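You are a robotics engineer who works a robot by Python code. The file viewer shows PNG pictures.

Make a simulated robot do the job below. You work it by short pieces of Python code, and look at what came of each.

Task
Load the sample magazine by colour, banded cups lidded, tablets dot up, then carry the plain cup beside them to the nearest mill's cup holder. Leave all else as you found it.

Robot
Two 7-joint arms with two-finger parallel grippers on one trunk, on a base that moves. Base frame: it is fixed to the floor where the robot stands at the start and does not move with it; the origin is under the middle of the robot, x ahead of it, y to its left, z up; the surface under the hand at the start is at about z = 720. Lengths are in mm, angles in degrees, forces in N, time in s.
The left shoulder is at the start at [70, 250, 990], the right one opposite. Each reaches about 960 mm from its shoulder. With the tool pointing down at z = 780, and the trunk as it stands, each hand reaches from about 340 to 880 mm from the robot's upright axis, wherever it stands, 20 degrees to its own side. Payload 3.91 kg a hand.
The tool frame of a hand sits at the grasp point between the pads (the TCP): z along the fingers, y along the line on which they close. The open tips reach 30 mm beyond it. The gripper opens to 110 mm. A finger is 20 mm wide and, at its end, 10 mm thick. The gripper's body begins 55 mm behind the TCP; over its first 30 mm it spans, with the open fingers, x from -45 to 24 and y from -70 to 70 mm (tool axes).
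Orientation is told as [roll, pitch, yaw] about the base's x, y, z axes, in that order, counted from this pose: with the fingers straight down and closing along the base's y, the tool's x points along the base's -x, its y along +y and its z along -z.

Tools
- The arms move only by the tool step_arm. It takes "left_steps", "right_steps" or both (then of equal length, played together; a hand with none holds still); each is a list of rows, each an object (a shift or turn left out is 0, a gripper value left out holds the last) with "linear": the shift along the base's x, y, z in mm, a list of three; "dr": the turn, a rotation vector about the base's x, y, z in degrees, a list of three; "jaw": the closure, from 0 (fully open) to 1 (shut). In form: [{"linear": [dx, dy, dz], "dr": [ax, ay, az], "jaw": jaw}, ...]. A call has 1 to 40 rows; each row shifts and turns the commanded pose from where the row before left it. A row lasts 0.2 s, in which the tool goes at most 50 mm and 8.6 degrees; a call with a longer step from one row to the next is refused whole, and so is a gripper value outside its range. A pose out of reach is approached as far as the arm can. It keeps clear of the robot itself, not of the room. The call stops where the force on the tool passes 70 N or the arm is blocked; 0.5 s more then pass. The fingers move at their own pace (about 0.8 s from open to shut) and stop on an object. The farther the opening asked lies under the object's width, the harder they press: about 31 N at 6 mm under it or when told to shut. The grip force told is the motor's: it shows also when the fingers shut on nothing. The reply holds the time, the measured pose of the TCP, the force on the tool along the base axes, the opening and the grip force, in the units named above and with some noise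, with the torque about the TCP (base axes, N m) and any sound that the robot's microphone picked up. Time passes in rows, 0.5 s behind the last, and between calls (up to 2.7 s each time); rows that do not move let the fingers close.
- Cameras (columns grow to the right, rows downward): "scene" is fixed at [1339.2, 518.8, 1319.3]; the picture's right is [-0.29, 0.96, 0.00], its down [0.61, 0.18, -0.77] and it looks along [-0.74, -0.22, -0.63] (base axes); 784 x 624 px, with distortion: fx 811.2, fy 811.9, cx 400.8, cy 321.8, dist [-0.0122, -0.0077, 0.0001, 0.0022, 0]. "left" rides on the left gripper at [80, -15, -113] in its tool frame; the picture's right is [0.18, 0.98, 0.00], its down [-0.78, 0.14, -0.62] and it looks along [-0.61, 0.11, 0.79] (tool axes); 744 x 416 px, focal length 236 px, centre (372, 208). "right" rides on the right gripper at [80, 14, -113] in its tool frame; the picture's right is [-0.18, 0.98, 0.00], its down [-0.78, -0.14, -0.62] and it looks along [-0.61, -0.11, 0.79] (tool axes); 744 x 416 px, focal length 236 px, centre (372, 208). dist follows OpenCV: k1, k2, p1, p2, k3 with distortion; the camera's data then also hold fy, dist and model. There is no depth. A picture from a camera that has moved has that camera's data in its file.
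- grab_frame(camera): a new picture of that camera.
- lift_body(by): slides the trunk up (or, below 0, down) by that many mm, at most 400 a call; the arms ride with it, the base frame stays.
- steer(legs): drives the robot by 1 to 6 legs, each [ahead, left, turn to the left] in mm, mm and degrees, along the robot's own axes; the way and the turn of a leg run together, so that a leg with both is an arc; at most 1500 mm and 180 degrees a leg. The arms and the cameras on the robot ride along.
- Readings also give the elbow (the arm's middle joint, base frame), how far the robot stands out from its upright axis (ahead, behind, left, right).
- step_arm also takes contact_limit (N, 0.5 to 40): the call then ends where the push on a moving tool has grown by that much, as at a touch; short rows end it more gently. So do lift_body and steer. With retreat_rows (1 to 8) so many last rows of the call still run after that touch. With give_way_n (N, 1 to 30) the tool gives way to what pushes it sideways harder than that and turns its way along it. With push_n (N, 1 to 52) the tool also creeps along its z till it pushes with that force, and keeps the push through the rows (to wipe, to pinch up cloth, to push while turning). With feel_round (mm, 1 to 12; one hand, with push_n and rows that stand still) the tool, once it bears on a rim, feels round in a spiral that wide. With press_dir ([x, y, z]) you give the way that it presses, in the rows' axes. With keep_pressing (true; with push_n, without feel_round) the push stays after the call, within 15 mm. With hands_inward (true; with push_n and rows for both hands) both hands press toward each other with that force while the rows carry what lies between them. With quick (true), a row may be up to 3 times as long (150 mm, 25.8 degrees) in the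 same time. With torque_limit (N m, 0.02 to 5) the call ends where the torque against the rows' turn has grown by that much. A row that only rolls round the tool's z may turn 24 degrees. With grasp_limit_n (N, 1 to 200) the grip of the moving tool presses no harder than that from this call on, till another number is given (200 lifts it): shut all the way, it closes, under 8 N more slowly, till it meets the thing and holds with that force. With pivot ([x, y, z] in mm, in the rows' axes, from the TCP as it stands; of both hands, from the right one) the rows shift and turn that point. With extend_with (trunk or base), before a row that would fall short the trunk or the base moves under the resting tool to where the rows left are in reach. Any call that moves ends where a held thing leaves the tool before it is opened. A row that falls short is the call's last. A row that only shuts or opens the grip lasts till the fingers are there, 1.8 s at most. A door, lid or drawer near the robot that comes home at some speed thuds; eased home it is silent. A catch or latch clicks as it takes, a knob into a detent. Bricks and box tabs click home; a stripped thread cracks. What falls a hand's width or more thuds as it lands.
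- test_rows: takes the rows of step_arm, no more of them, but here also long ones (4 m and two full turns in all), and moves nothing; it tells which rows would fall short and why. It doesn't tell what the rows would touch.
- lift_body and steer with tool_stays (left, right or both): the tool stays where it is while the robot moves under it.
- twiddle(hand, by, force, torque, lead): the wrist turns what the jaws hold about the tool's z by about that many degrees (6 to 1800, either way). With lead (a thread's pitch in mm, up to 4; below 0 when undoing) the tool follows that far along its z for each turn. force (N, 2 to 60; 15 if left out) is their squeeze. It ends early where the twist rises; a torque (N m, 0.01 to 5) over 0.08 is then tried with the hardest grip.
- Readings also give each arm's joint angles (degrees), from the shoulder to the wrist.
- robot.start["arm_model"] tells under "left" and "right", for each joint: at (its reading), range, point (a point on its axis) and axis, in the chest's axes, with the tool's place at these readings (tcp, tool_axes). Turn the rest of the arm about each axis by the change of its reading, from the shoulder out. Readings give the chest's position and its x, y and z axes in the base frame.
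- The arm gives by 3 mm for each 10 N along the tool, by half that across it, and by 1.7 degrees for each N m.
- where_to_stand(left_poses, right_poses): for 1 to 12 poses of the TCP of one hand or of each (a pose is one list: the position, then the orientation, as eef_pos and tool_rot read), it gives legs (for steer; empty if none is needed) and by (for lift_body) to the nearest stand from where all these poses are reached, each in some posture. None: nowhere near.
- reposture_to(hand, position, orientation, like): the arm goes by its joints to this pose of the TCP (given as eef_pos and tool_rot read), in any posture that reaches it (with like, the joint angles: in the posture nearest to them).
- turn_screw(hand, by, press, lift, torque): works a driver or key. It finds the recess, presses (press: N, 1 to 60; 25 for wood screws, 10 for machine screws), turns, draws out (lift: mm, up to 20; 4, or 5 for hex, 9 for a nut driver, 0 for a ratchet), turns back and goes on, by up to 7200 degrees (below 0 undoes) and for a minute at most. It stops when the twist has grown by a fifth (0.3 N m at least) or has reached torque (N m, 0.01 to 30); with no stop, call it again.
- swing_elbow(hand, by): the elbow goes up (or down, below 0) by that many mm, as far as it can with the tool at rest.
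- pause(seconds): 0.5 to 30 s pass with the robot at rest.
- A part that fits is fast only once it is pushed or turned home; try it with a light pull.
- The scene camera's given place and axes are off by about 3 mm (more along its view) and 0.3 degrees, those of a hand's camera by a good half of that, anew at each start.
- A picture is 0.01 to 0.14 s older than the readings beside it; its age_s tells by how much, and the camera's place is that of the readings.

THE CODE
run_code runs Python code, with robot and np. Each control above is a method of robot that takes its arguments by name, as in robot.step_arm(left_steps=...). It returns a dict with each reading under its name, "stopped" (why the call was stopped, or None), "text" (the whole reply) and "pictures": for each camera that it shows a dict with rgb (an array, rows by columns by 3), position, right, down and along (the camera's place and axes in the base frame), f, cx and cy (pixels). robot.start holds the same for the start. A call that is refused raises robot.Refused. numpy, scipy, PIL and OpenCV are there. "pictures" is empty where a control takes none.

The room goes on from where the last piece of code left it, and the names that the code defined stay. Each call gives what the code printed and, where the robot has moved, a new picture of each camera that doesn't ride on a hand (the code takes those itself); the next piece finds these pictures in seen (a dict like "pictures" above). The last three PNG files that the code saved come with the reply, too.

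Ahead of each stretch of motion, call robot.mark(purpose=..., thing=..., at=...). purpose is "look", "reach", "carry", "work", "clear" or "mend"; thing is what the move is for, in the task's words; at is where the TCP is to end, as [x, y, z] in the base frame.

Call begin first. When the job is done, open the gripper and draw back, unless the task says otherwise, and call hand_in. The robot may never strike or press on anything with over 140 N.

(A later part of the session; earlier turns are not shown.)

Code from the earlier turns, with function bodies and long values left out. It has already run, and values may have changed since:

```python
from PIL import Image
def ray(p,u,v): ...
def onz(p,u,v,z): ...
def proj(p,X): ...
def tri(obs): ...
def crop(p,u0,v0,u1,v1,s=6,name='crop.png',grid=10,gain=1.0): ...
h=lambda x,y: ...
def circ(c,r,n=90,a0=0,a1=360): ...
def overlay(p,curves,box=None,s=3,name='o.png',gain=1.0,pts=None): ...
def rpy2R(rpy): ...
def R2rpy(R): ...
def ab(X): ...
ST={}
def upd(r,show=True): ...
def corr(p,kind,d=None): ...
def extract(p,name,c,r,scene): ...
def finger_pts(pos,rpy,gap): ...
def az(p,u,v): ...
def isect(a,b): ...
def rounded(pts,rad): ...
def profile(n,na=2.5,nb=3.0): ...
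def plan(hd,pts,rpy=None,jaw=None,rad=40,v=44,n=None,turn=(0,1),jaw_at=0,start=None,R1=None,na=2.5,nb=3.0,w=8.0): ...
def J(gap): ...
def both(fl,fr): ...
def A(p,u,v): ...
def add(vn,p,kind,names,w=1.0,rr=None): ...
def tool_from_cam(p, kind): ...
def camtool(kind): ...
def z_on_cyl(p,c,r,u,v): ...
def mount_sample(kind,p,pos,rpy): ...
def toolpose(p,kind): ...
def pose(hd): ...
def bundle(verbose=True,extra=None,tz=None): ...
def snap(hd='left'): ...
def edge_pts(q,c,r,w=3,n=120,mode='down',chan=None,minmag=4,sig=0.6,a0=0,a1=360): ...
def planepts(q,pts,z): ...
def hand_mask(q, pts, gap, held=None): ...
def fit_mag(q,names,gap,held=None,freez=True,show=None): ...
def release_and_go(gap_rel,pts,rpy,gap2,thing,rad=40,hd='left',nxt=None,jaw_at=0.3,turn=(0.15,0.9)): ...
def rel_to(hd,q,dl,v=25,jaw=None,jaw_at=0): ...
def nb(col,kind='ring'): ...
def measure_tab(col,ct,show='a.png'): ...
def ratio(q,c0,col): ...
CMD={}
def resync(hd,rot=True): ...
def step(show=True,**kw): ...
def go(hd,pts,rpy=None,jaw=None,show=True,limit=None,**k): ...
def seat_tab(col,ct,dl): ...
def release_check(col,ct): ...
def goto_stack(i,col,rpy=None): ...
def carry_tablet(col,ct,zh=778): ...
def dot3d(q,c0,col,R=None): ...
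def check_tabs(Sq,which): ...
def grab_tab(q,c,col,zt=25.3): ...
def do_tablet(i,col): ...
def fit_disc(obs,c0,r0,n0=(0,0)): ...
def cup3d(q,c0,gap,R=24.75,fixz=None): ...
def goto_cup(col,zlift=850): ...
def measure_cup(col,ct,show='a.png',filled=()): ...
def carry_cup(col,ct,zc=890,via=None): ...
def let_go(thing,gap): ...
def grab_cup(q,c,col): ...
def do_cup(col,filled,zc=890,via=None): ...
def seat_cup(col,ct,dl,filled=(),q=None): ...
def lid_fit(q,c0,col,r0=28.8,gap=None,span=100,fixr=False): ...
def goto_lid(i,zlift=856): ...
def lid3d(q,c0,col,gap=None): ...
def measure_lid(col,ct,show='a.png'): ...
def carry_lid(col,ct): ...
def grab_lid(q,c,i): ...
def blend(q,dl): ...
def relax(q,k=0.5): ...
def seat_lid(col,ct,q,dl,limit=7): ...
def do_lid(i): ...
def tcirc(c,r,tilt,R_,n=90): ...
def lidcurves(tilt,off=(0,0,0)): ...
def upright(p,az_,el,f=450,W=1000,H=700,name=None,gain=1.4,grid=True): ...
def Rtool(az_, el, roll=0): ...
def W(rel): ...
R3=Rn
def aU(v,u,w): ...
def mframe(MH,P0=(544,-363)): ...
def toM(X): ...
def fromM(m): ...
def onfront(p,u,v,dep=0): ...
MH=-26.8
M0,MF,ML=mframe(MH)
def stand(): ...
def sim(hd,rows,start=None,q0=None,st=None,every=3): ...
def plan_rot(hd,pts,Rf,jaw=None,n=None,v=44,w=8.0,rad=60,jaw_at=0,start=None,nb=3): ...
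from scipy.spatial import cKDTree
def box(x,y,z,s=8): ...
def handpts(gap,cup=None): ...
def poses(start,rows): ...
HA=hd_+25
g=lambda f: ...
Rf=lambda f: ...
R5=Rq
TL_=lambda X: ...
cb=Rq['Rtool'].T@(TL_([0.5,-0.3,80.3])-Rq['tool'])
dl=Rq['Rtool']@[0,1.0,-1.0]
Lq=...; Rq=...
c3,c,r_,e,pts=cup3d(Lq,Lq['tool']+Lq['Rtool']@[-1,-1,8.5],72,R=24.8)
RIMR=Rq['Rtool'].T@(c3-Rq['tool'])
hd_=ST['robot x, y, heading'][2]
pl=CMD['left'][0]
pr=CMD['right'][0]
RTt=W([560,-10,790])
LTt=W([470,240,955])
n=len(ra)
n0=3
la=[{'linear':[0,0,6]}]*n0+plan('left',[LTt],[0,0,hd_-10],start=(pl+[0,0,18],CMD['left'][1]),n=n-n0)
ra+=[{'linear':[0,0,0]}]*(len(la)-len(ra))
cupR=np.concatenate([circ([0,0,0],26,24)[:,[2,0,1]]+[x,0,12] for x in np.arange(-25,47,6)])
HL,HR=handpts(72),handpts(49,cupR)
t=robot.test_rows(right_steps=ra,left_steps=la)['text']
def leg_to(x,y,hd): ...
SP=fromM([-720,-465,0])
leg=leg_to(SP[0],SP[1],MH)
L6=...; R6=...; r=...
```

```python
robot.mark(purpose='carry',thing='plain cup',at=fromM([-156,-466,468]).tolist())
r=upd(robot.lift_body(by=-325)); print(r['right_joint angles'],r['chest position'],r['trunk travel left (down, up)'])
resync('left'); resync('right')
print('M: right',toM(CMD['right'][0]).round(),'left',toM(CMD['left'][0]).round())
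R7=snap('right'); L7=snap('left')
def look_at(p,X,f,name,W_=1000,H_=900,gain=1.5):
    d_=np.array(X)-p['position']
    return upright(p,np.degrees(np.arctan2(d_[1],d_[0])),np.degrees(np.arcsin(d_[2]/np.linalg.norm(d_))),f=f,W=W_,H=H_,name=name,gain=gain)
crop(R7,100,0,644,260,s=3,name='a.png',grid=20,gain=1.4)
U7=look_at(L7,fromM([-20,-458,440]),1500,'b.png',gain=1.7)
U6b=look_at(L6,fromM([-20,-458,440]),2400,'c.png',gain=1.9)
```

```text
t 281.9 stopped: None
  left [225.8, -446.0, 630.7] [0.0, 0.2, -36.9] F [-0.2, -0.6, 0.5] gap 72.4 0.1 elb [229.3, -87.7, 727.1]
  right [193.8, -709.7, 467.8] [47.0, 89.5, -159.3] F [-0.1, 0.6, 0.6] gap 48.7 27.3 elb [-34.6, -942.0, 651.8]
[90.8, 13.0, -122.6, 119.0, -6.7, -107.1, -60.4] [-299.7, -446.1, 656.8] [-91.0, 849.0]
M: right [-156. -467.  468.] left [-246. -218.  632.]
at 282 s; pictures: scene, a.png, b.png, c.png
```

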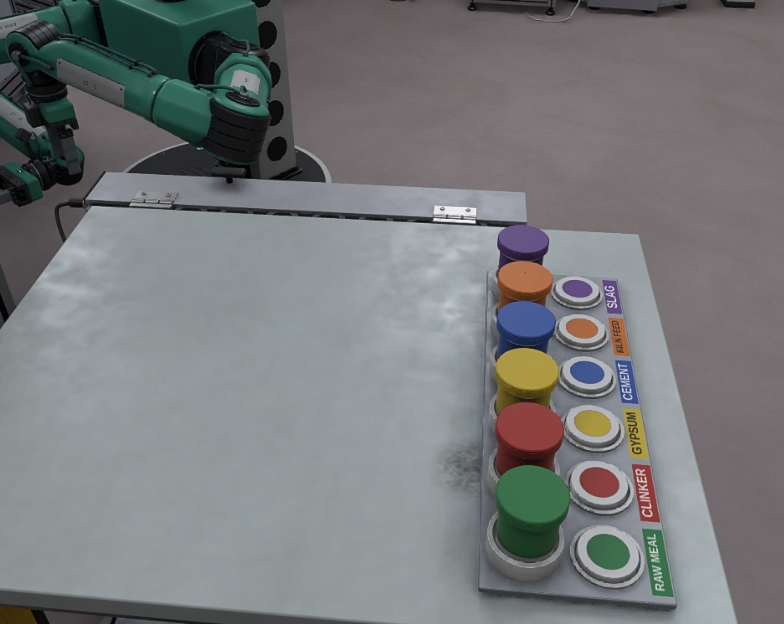

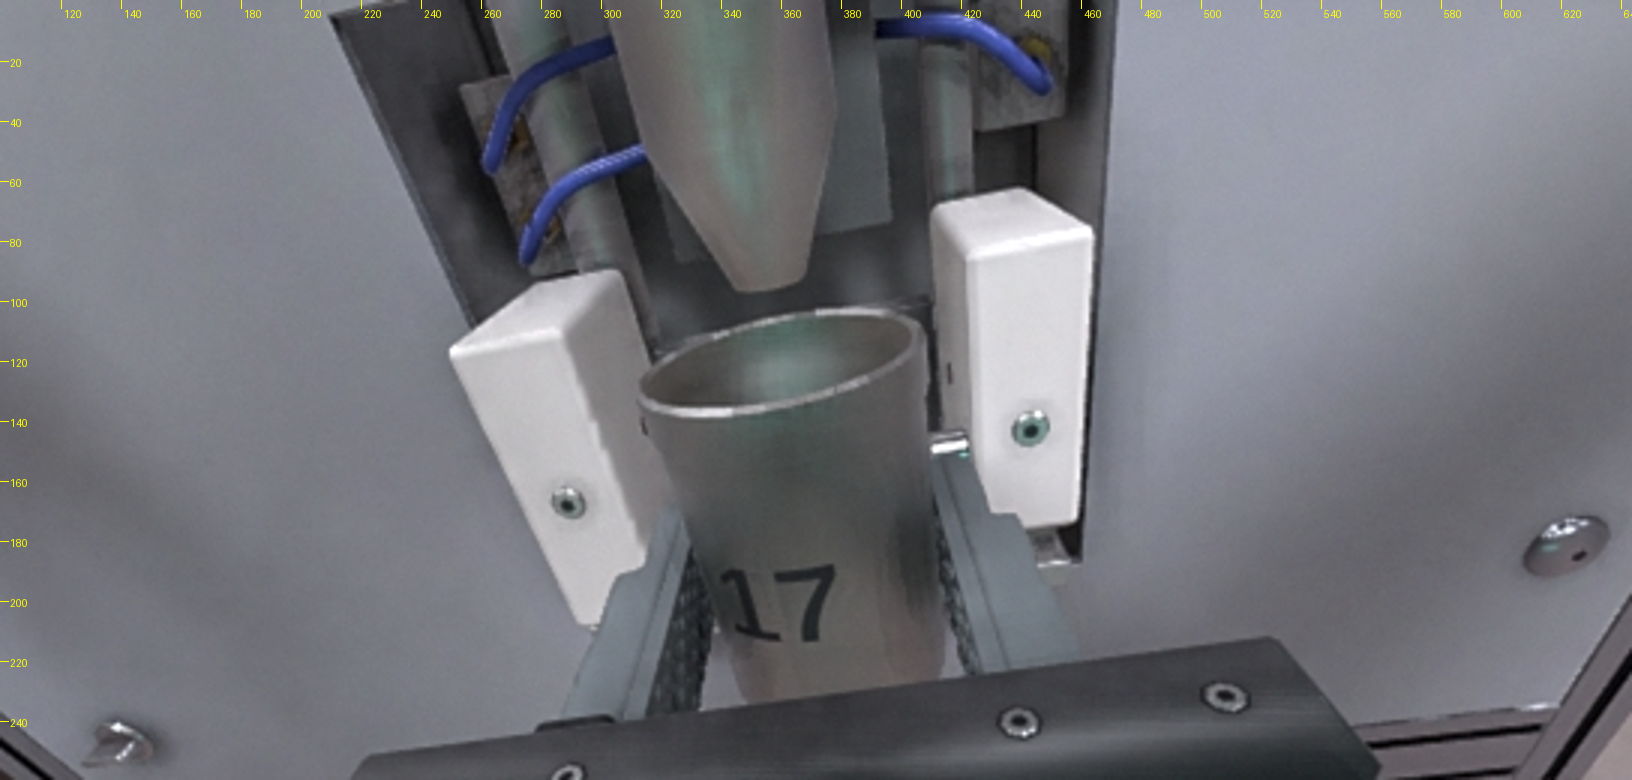

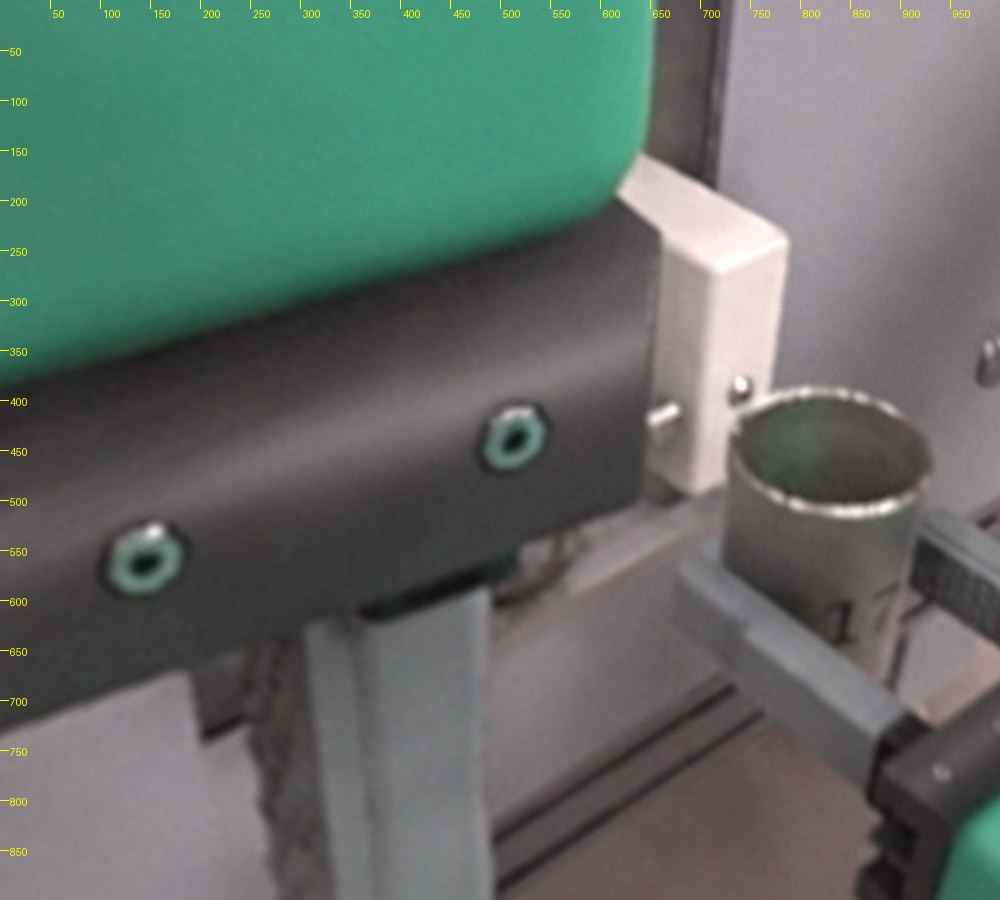

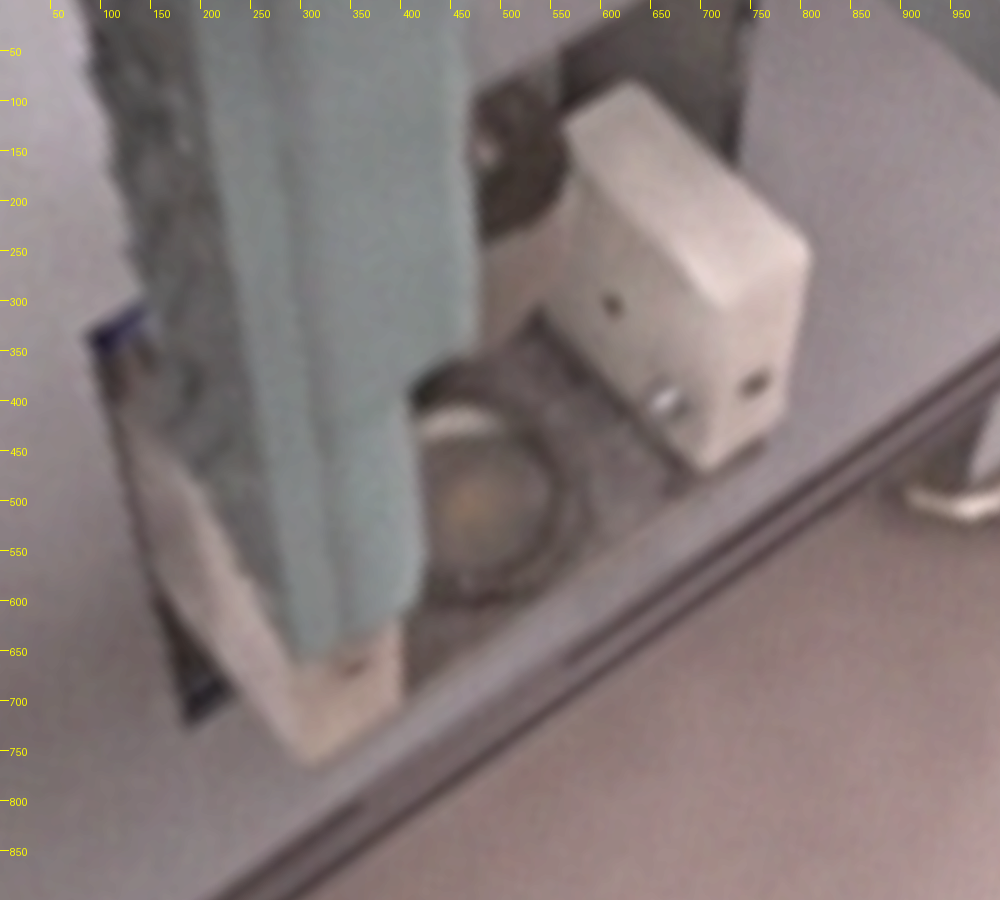

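```python
import inspect
R8=snap('right'); L8=snap('left')
print(toM(R8['position']),toM(L8['position']))
crop(R8,200,20,560,300,s=3,name='a.png',grid=20,gain=1.4)
U8=look_at(L8,fromM([-5,-458,420]),700,'b.png')
crop(L8,0,0,744,416,s=2,name='c.png',grid=50,gain=1.4)
```

```text
[-272.30054678 -481.5387838   549.09382918] [-325.43606806 -219.18005372  745.15663723]
at 282 s; pictures: a.png, b.png, c.png
```

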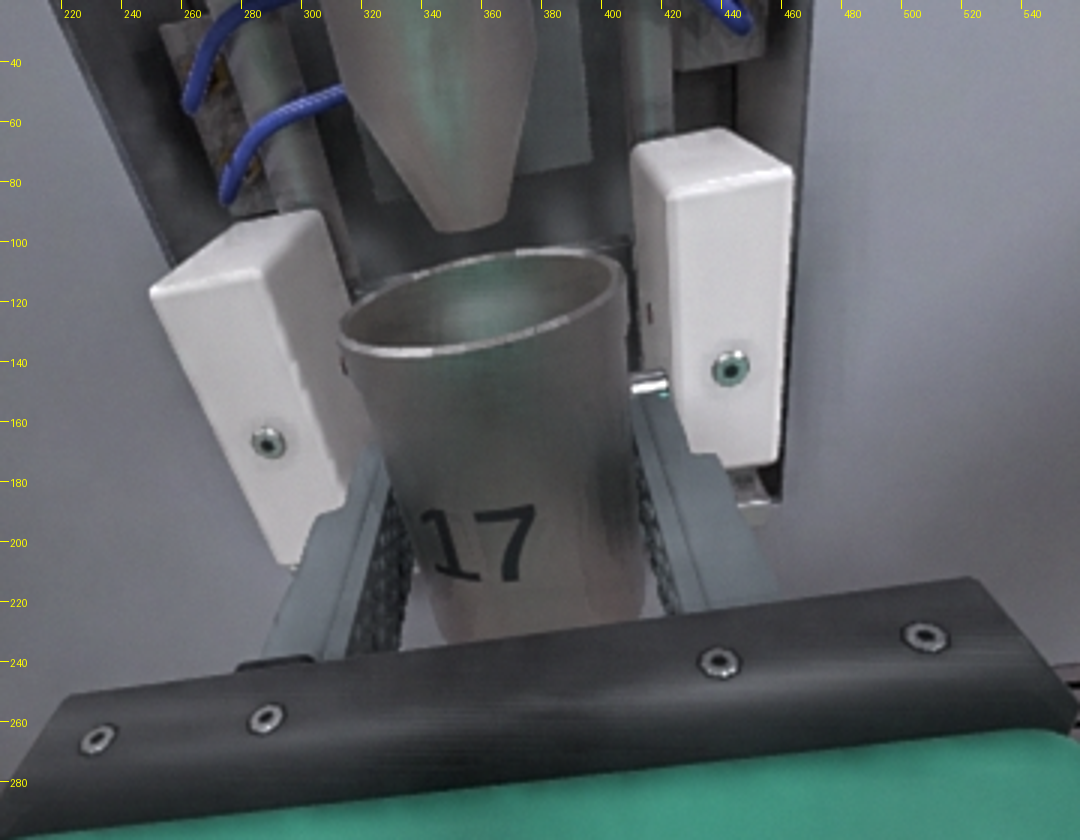

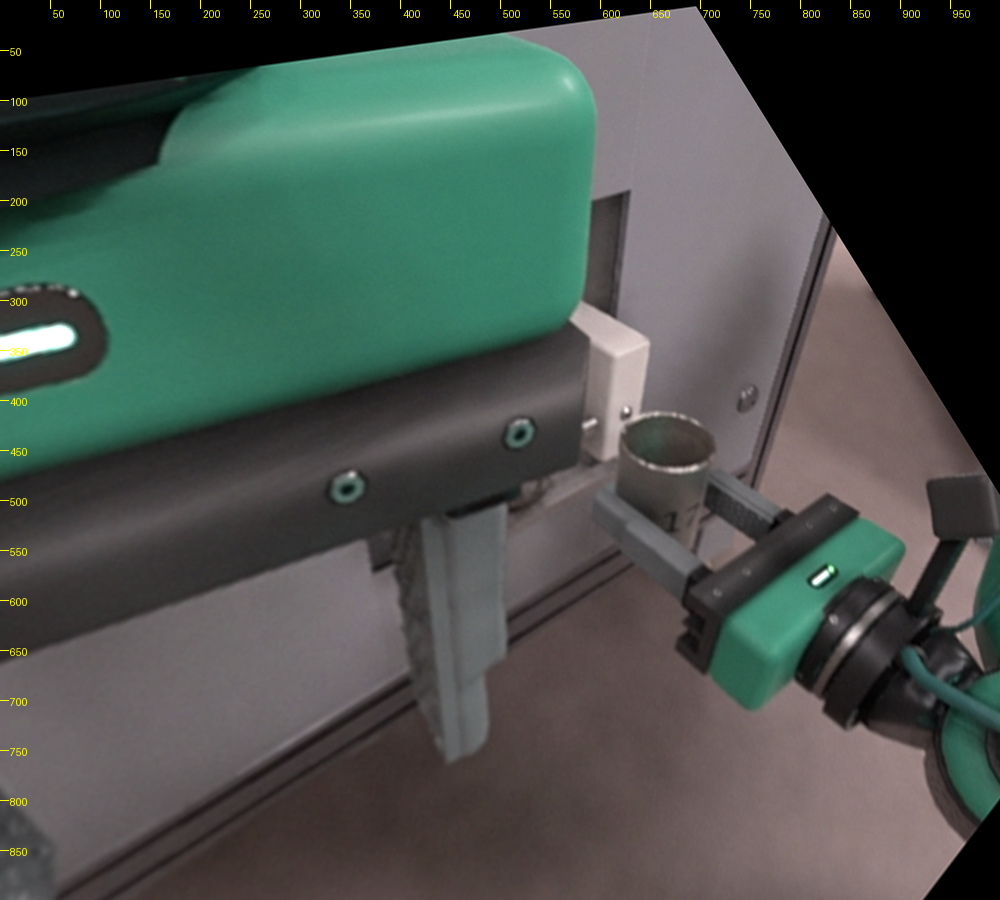

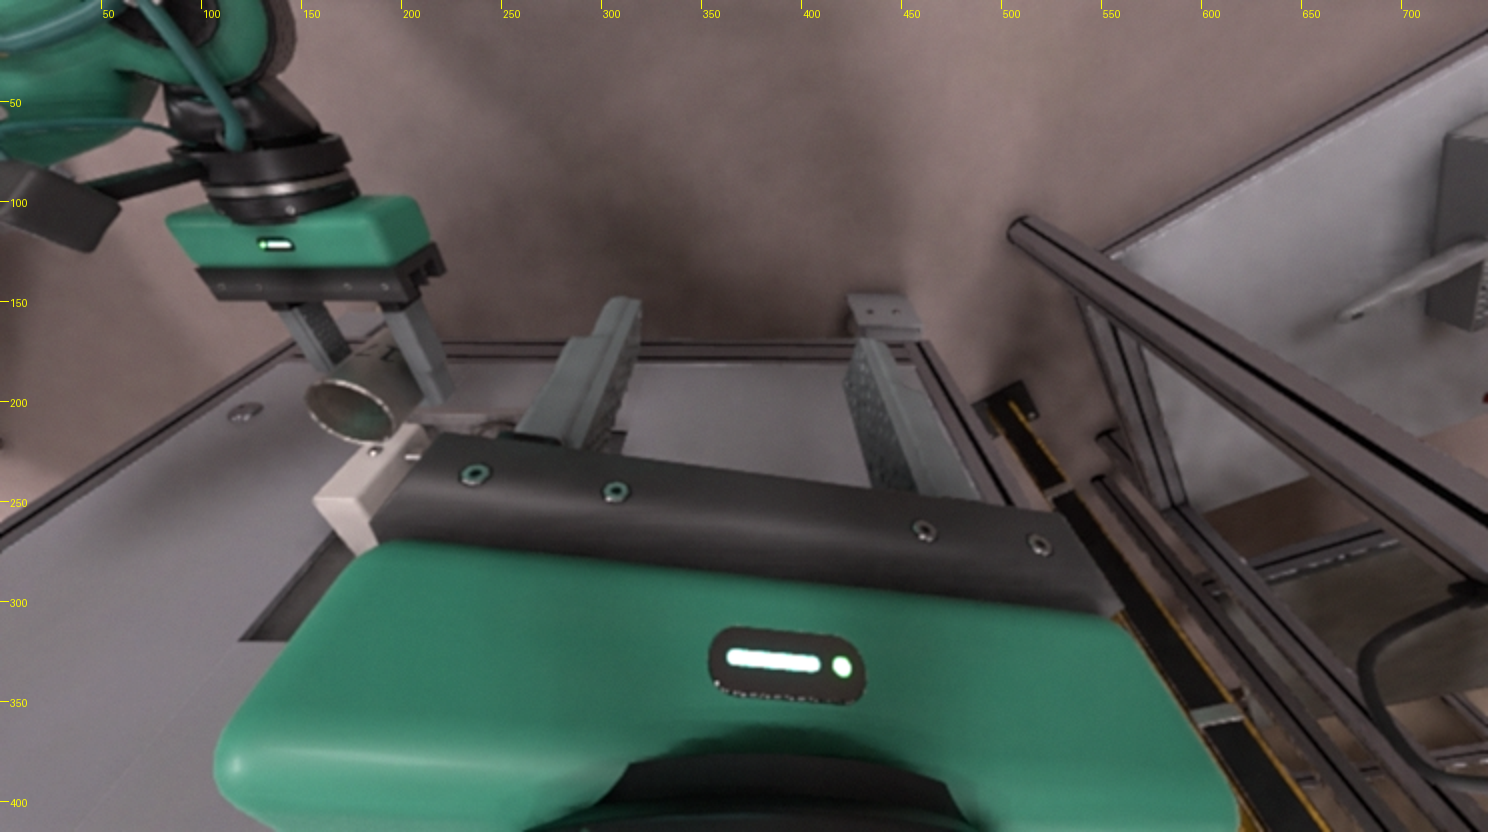

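```python
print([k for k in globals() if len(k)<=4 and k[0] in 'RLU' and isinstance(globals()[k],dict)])
for n in ['R3','R5','R6','R7','R8','L5','L6','L7','L8','U5','U6','U6b']:
    if n in globals() and isinstance(globals()[n],dict): print(n,toM(globals()[n]['position']).round(0))
V6=look_at(L6,fromM([-15,-458,430]),1500,'a.png',gain=1.6)
V8=look_at(L8,fromM([-30,-480,430]),1500,'b.png',gain=1.6)
W8=upright(R8,-26.8,-20,f=900,W=1000,H=900,name='c.png')
```

```text
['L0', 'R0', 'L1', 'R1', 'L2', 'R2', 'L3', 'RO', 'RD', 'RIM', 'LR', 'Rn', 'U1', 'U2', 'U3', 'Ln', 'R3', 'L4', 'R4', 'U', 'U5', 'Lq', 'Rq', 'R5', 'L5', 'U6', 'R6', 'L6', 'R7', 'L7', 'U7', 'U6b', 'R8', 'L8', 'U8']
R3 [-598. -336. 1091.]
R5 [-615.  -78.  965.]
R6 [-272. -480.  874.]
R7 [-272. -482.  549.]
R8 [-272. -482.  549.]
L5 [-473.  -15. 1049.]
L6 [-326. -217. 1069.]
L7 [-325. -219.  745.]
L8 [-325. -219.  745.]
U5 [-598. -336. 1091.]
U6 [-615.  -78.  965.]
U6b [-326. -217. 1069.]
at 282 s; pictures: a.png, b.png, c.png
```

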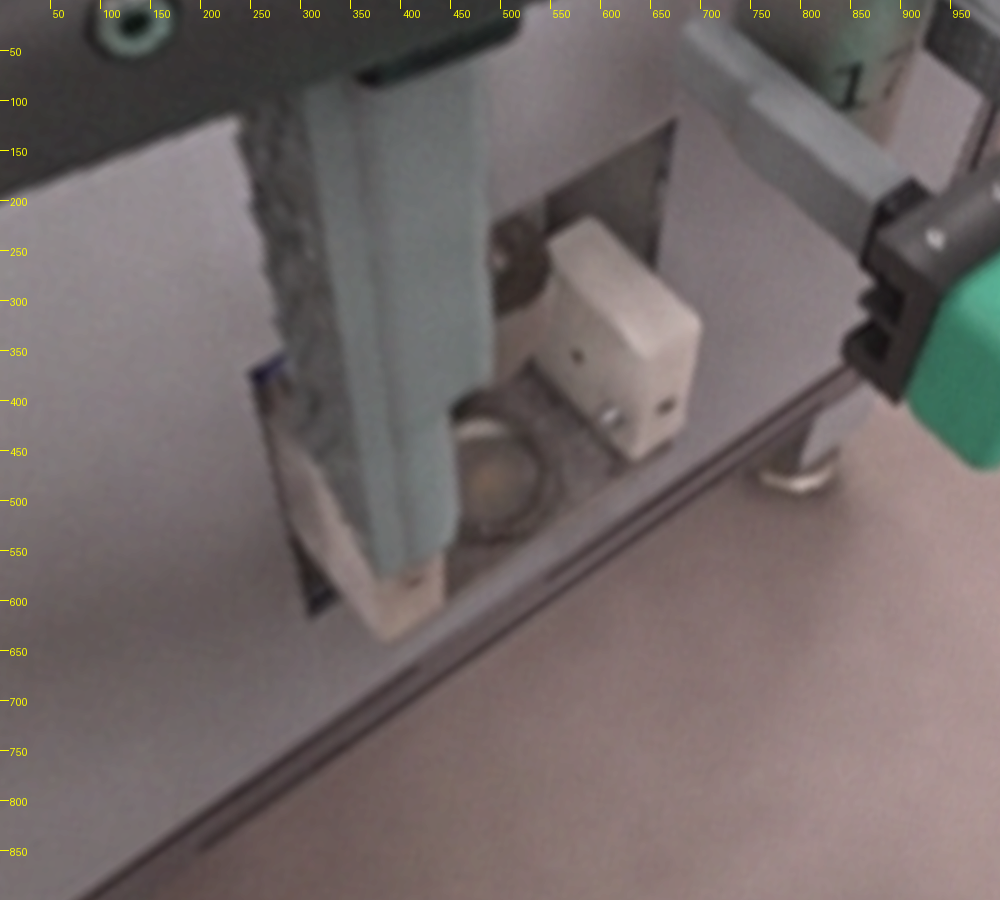

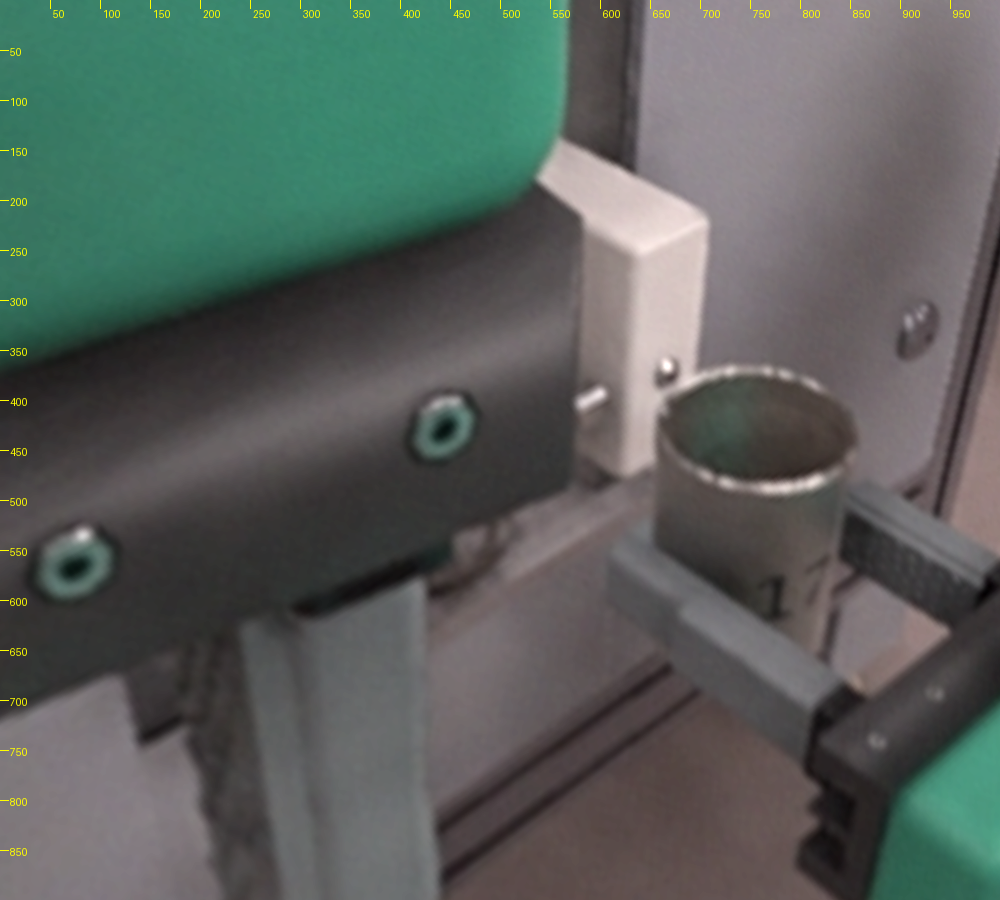

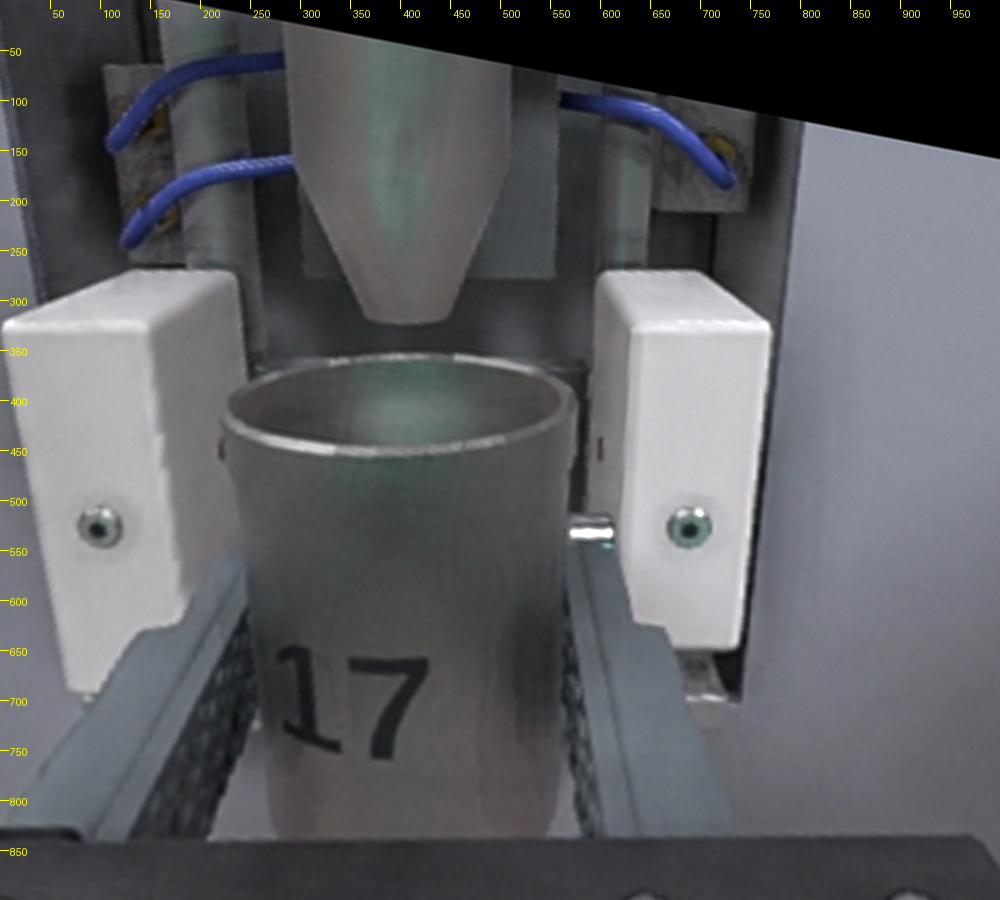

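```python
F={'Rscrew':[(W8,689,527),(V8,666,370),(V6,666,406)],
'Lscrew':[(W8,99,528),(V6,413,579)],
'RTFL':[(W8,634,328),(V8,637,250),(V6,647,355)],
'RTFR':[(W8,770,326),(V8,708,218),(V6,700,320)],
'RBFL':[(V8,622,475),(V6,634,461)],
'RBFR':[(W8,738,648),(V6,683,428)],
'Rhole':[(W8,600,448),(V6,577,355)],
'pinbase':[(W8,613,530),(V8,604,395),(V6,618,413)],
'pintip':[(V8,577,405),(V6,604,420)],
'RTBR':[(W8,697,270),(V8,560,137),(V6,591,216)],
}
for k,o in F.items():
    X,res=tri(o); print(k,toM(X).round(1),np.round(res,1))
def onMF(p,u,v,mf):
    d=ray(p,u,v); o=np.array(p['position'],float); t=(mf-(o-M0)@MF)/(d@MF); return toM(o+t*d)
for nm,(u,v),mf in [('Lscrew',(99,528),-48),('Rscrew',(689,527),-48),('L TFR',(152,328),-47),('L TFL',(2,326),-47),('R TFL',(634,328),-47),('L BFL',(68,692),-47),('R BFR',(738,648),-47),('Lhole',(222,448),-3),('Rhole',(600,448),-3),('funnel',(407,320),-5),('funL',(363,315),-5),('funR',(452,315),-5),('funbodyL',(291,150),-5),('funbodyR',(510,150),-5),('tray',(700,700),-43)]:
    print(nm,onMF(W8,u,v,mf).round(1))
for z in (385,390,395,400,405):
    print(z,[toM(onz(V6,u,v,z)).round(1) for u,v in [(488,480),(490,415),(556,478),(497,543)]])
```

```text
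Rscrew [ -54.5 -532.   449.4] [1.3 1.9 0.8]
Lscrew [ -55.2 -375.9  448.6] [0.7 0.7]
RTFL [ -51.7 -515.9  502.2] [1.6 1.6 0.6]
RTFR [ -51.4 -549.1  501.8] [0.5 1.  0.7]
RBFL [ -55.7 -512.8  417.1] [0.2 0.2]
RBFR [ -53.  -548.8  410. ] [0.2 0.2]
Rhole [  -5.8 -513.5  453. ] [0.5 0.5]
pinbase [ -41.3 -514.2  441.8] [1.1 2.2 1.8]
pintip [ -38.6 -506.1  440.8] [0.7 0.7]
RTBR [  23.1 -547.9  504.2] [2.1 5.5 4.3]
Lscrew [ -48.  -371.7  444.7]
Rscrew [ -48.  -533.3  445. ]
L TFR [ -47.  -393.2  500.1]
L TFL [ -47.  -355.2  500.6]
R TFL [ -47.  -515.6  500.1]
L BFL [ -47. -354.  391.]
R BFR [ -47.  -550.5  406.1]
Lhole [  -3.  -393.1  451.8]
Rhole [  -3.  -513.4  451.8]
funnel [  -5.  -453.6  493.3]
funL [  -5.  -440.5  494.9]
funR [  -5.  -467.2  494.9]
funbodyL [  -5.  -422.6  541.8]
funbodyR [  -5.  -484.4  541.8]
tray [ -43.  -541.9  385.4]
385 [array([  -3.9, -458.5,  385. ]), array([  27.9, -484.3,  385. ]), array([ -25. , -487.7,  385. ]), array([ -36.7, -439.3,  385. ])]
390 [array([  -6.3, -456.8,  390. ]), array([  25.3, -482.4,  390. ]), array([ -27.2, -485.8,  390. ]), array([ -38.8, -437.6,  390. ])]
395 [array([  -8.7, -455. ,  395. ]), array([  22.7, -480.4,  395. ]), array([ -29.4, -483.8,  395. ]), array([ -40.9, -436. ,  395. ])]
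400 [array([ -11. , -453.2,  400. ]), array([  20.1, -478.5,  400. ]), array([ -31.6, -481.8,  400. ]), array([ -43. , -434.4,  400. ])]
405 [array([ -13.4, -451.5,  405. ]), array([  17.5, -476.5,  405. ]), array([ -33.8, -479.8,  405. ]), array([ -45.1, -432.8,  405. ])]
at 282 s; pictures: none, as the robot has not moved
```

```python
def stack(hd,n=6):
    ps=[snap(hd) for _ in range(n)]
    q=dict(ps[0]); q['rgb']=np.mean([p['rgb'].astype(float) for p in ps],0).astype(np.uint8)
    for k in ('position','right','down','along','tool'): q[k]=np.mean([p[k] for p in ps],0)
    return q
L9=stack('left'); R9=stack('right')
S0=fromM([-10,-454,398])
Z6=look_at(L6,S0,4000,'a.png',W_=900,H_=800,gain=2.0)
Z9=look_at(L9,S0,3000,'b.png',W_=900,H_=800,gain=2.0)
Z5=look_at(R3,fromM([-5,-458,395]),5000,'c.png',W_=900,H_=800,gain=2.0)
```

```text
at 282 s; pictures: a.png, b.png, c.png
```

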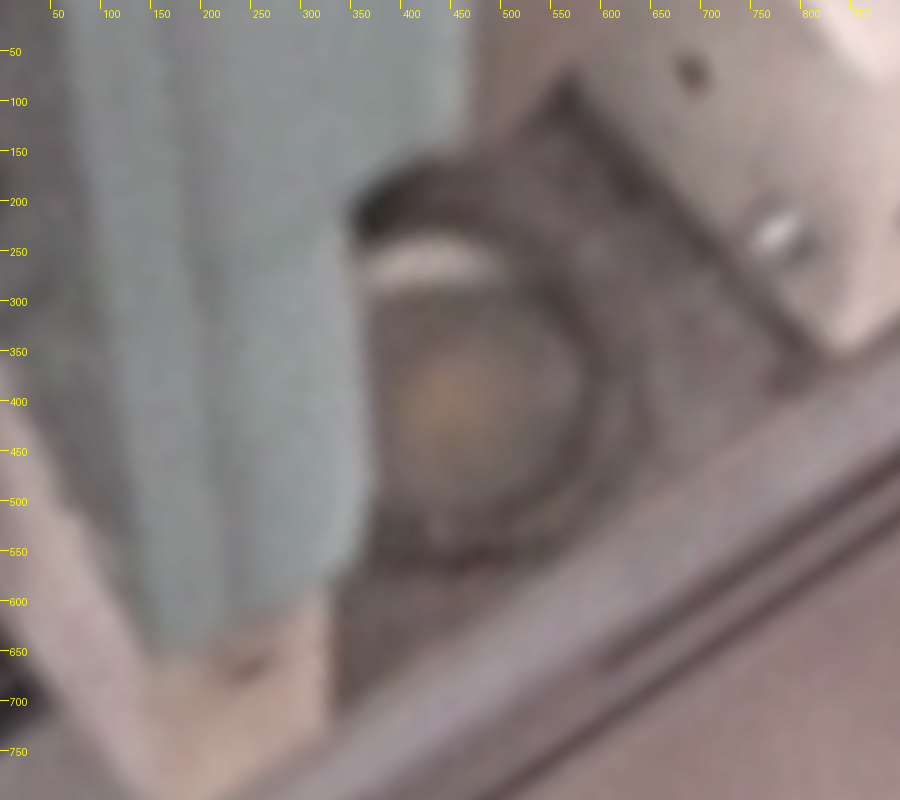

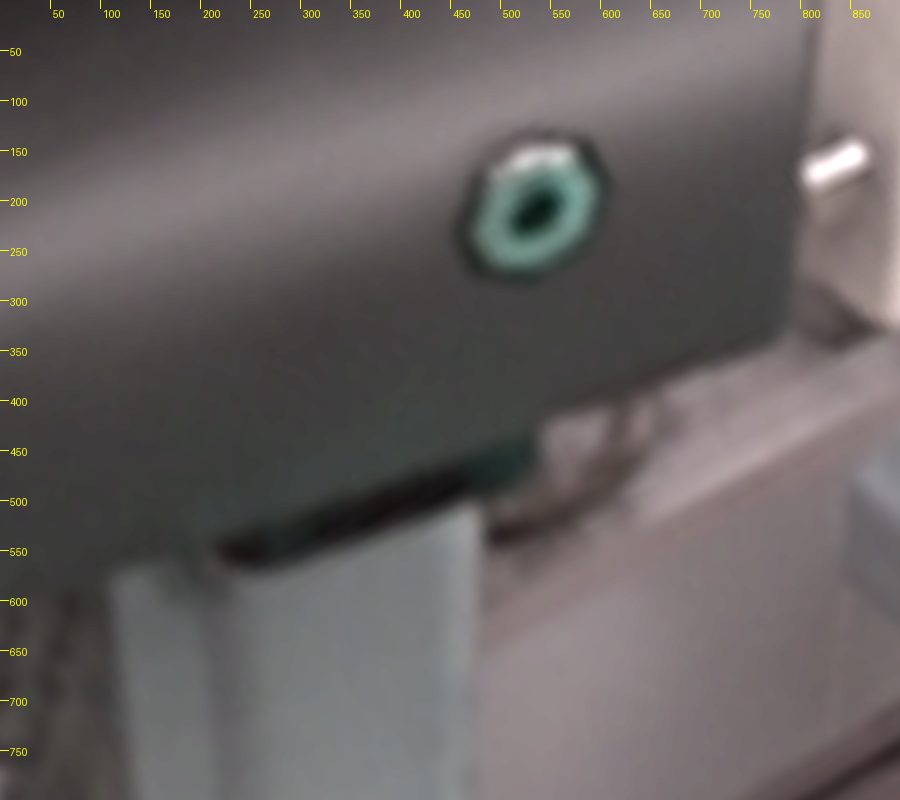

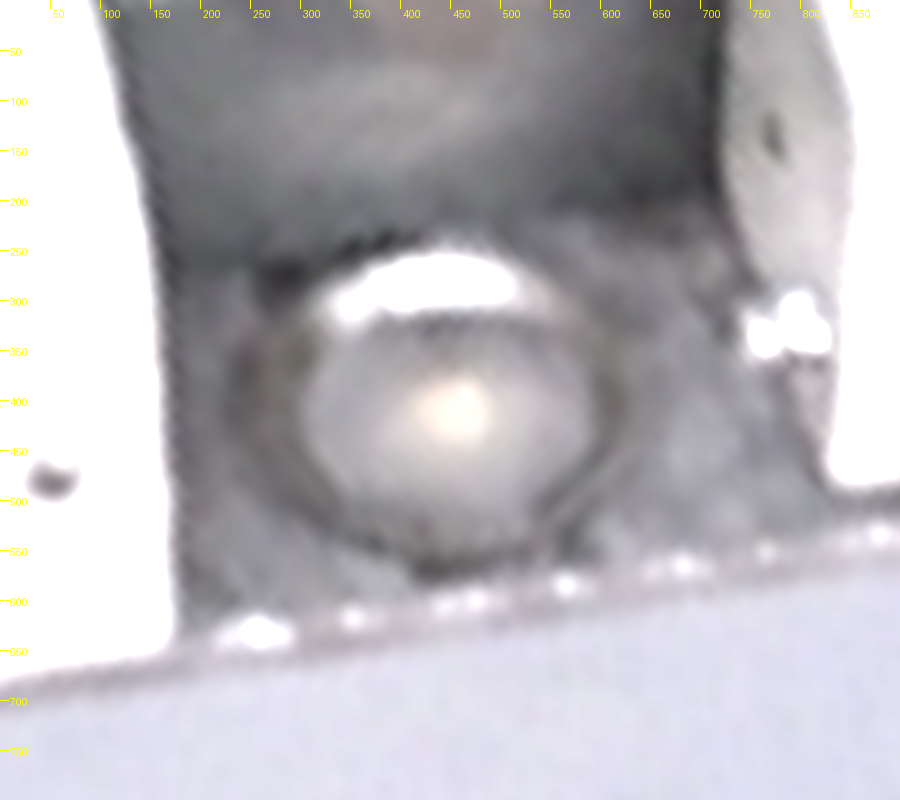

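```python
Z5s=dict(Z5); Z5s['position']=Z5['position']+(-5.2*MF+3.9*ML+np.array([0,0,4.]))
X,res=tri([(Z6,450,410),(Z5s,450,420)]); print('seat',toM(X).round(1),res)
print('chk',proj(Z5s,[fromM([-55.2,-375.9,448.6]),fromM([-5.8,-513.5,453])]), proj(Z6,[fromM([-55.2,-375.9,448.6]),fromM([-5.8,-513.5,453])]))
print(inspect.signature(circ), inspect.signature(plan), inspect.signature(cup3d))
T=R9['tool']; Rt=R9['Rtool']; print('tool',toM(T).round(1),Rt.round(3))
th=np.linspace(0,2*np.pi,90)
def ring(c,r): return np.array(c)+np.stack([r*np.cos(th),r*np.sin(th),0*th],1)
top=T+Rt@np.array([47.5,0.7,11.8]); print('top',toM(top))
V9=look_at(L9,top-np.array([0,0,30]),2200,None,W_=900,H_=800,gain=1.6)
overlay(V9,[ring(top,26),ring(top-[0,0,30],25),ring(top-[0,0,71],24)],s=1,name='a.png')
W9=upright(R9,-26.8,-20,f=900,W=1000,H=900)
overlay(W9,[ring(top,26),ring(top-[0,0,30],25),ring(top-[0,0,71],24)],s=1,name='b.png')
Sx=fromM([-10,-454,397])
overlay(Z9,[ring(Sx,27.5),ring(Sx+[0,0,5],36)],s=1,name='c.png')
rows=plan('right',[fromM([-115,-454.5,438]),fromM([-22,-454,437]),fromM([-22,-454,420])],None,None,start=CMD['right'])
print(robot.test_rows(right_steps=rows)['text'])
```

```text
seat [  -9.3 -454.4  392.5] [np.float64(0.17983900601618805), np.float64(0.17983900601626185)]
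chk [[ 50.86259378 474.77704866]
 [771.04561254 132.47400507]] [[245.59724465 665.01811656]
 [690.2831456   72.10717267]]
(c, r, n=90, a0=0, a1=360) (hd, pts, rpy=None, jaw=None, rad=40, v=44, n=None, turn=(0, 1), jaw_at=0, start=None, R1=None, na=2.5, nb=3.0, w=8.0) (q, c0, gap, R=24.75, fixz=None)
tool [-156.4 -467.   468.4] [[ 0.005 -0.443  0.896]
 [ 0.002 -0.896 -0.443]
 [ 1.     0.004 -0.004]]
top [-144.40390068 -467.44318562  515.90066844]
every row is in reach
at 282 s; pictures: scene, a.png, b.png, c.png
```

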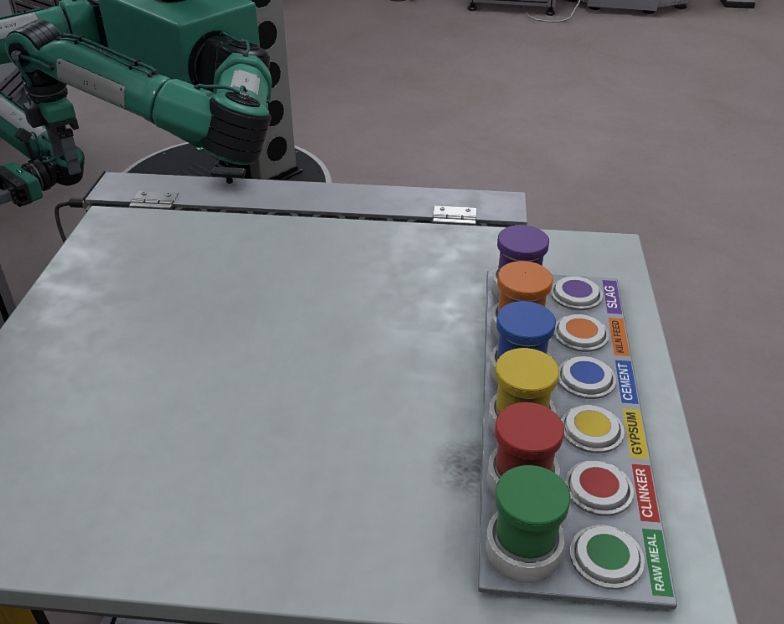

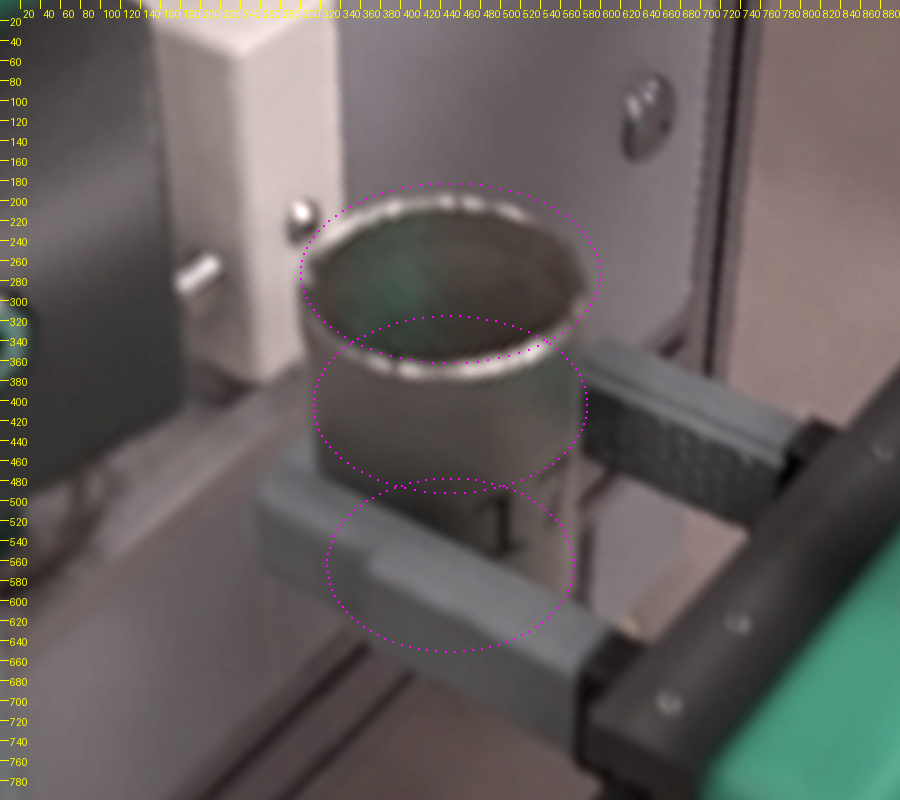

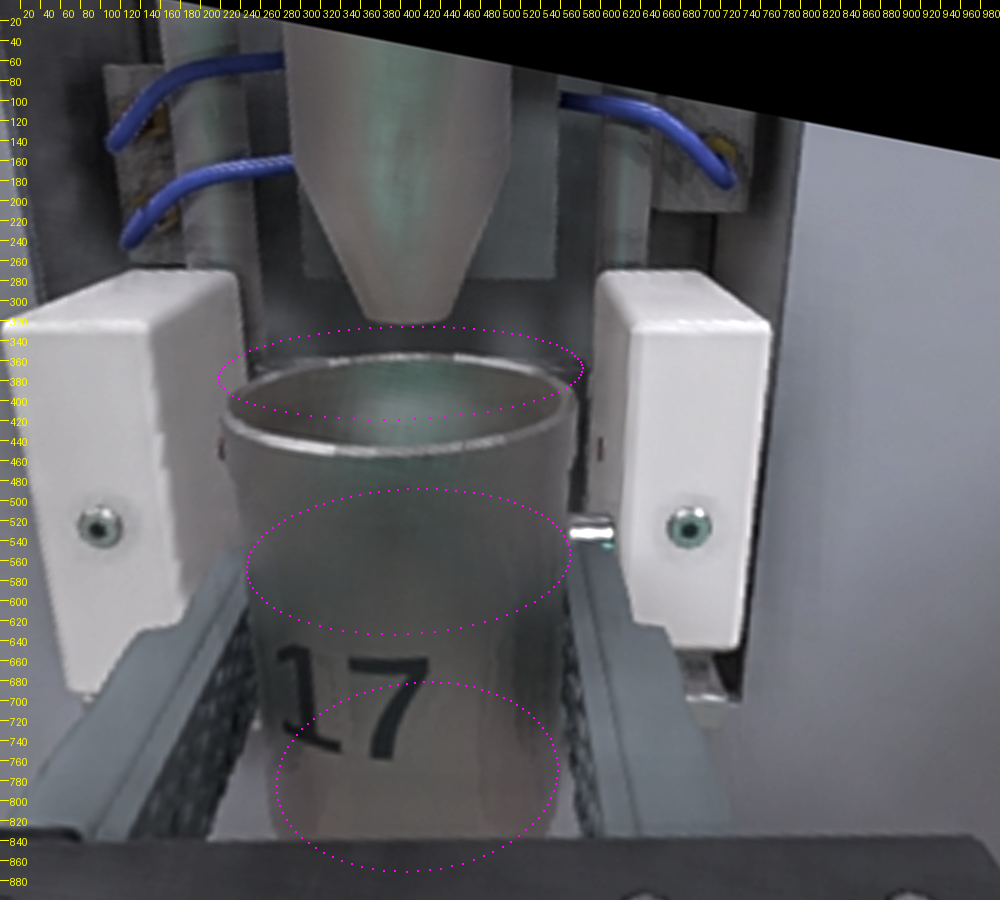

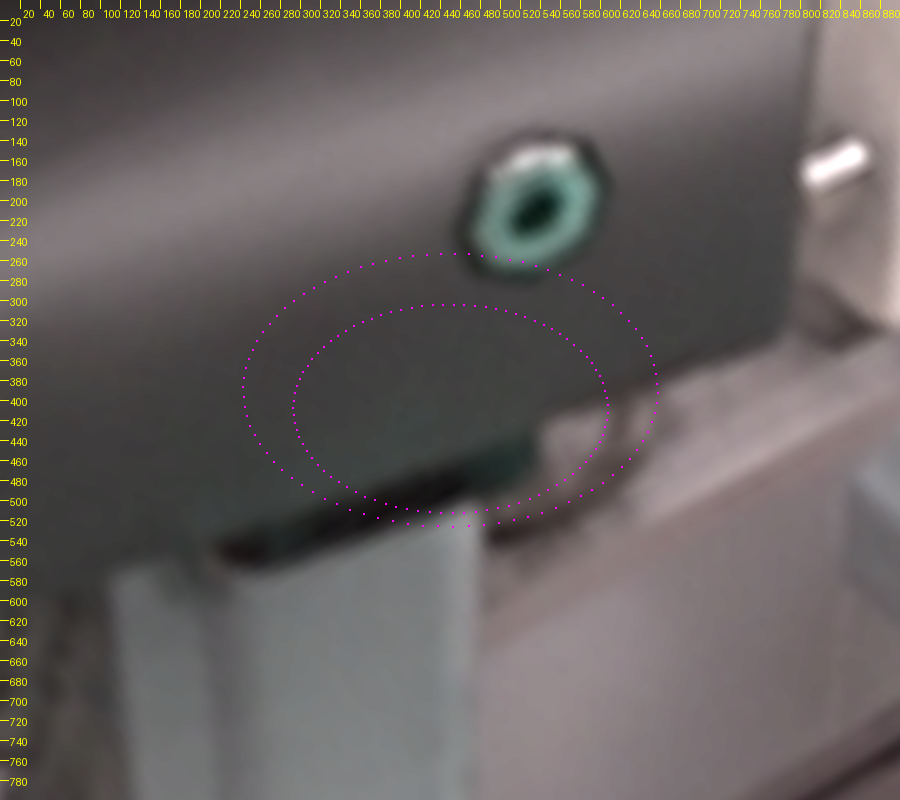

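```python
from scipy.optimize import least_squares
def fitrim(views,c0,r0=25.5):
    def res(x):
        out=[]
        c=x[:3]; r=x[3]
        for p,pts in views:
            tt=np.linspace(0,2*np.pi,720)
            C=c+np.stack([r*np.cos(tt),r*np.sin(tt),0*tt],1)
            uv=proj(p,C); sc=np.linalg.norm(c-p['position'])/p['f']
            cen=proj(p,c)[0]
            for q in pts:
                i=np.argmin(np.linalg.norm(uv-q,axis=1)); t=uv[(i+1)%720]-uv[i-1]; t/=np.linalg.norm(t)+1e-9
                out.append(np.cross(t,np.array(q)-uv[i])*sc)
        return np.array(out)
    s=least_squares(res,np.r_[c0,r0],diff_step=None,x_scale=1.0)
    return s.x,s.fun
ptsW=[(226,412),(260,437),(300,447),(350,451),(400,450),(450,447),(500,440),(545,424),(570,400),(545,375),(500,363),(450,357),(400,357),(340,362),(280,375),(245,392)]
ptsV=[(303,272),(330,232),(390,208),(446,201),(510,212),(565,245),(588,290),(540,346),(480,367),(440,371),(397,365),(350,345),(315,312)]
x,f_=fitrim([(W9,ptsW),(V9,ptsV)],top-[0,0,4]); print(toM(x[:3]).round(1),x[3].round(1),np.abs(f_).max().round(2), (Rt.T@(x[:3]-T)).round(1))
ims=[crop(p,290,80,440,250,s=3,name=None,grid=20,gain=1.4) for p in (R3,R5,R6,R9)]
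im=Image.new('RGB',(900,1020))
for i,a in enumerate(ims): im.paste(a,((i%2)*450,(i//2)*510))
im.save('a.png')
```

```text
[-142.8 -468.   511.1] 24.8 1.93 [42.7  1.3 13.4]
at 282 s; pictures: a.png
```

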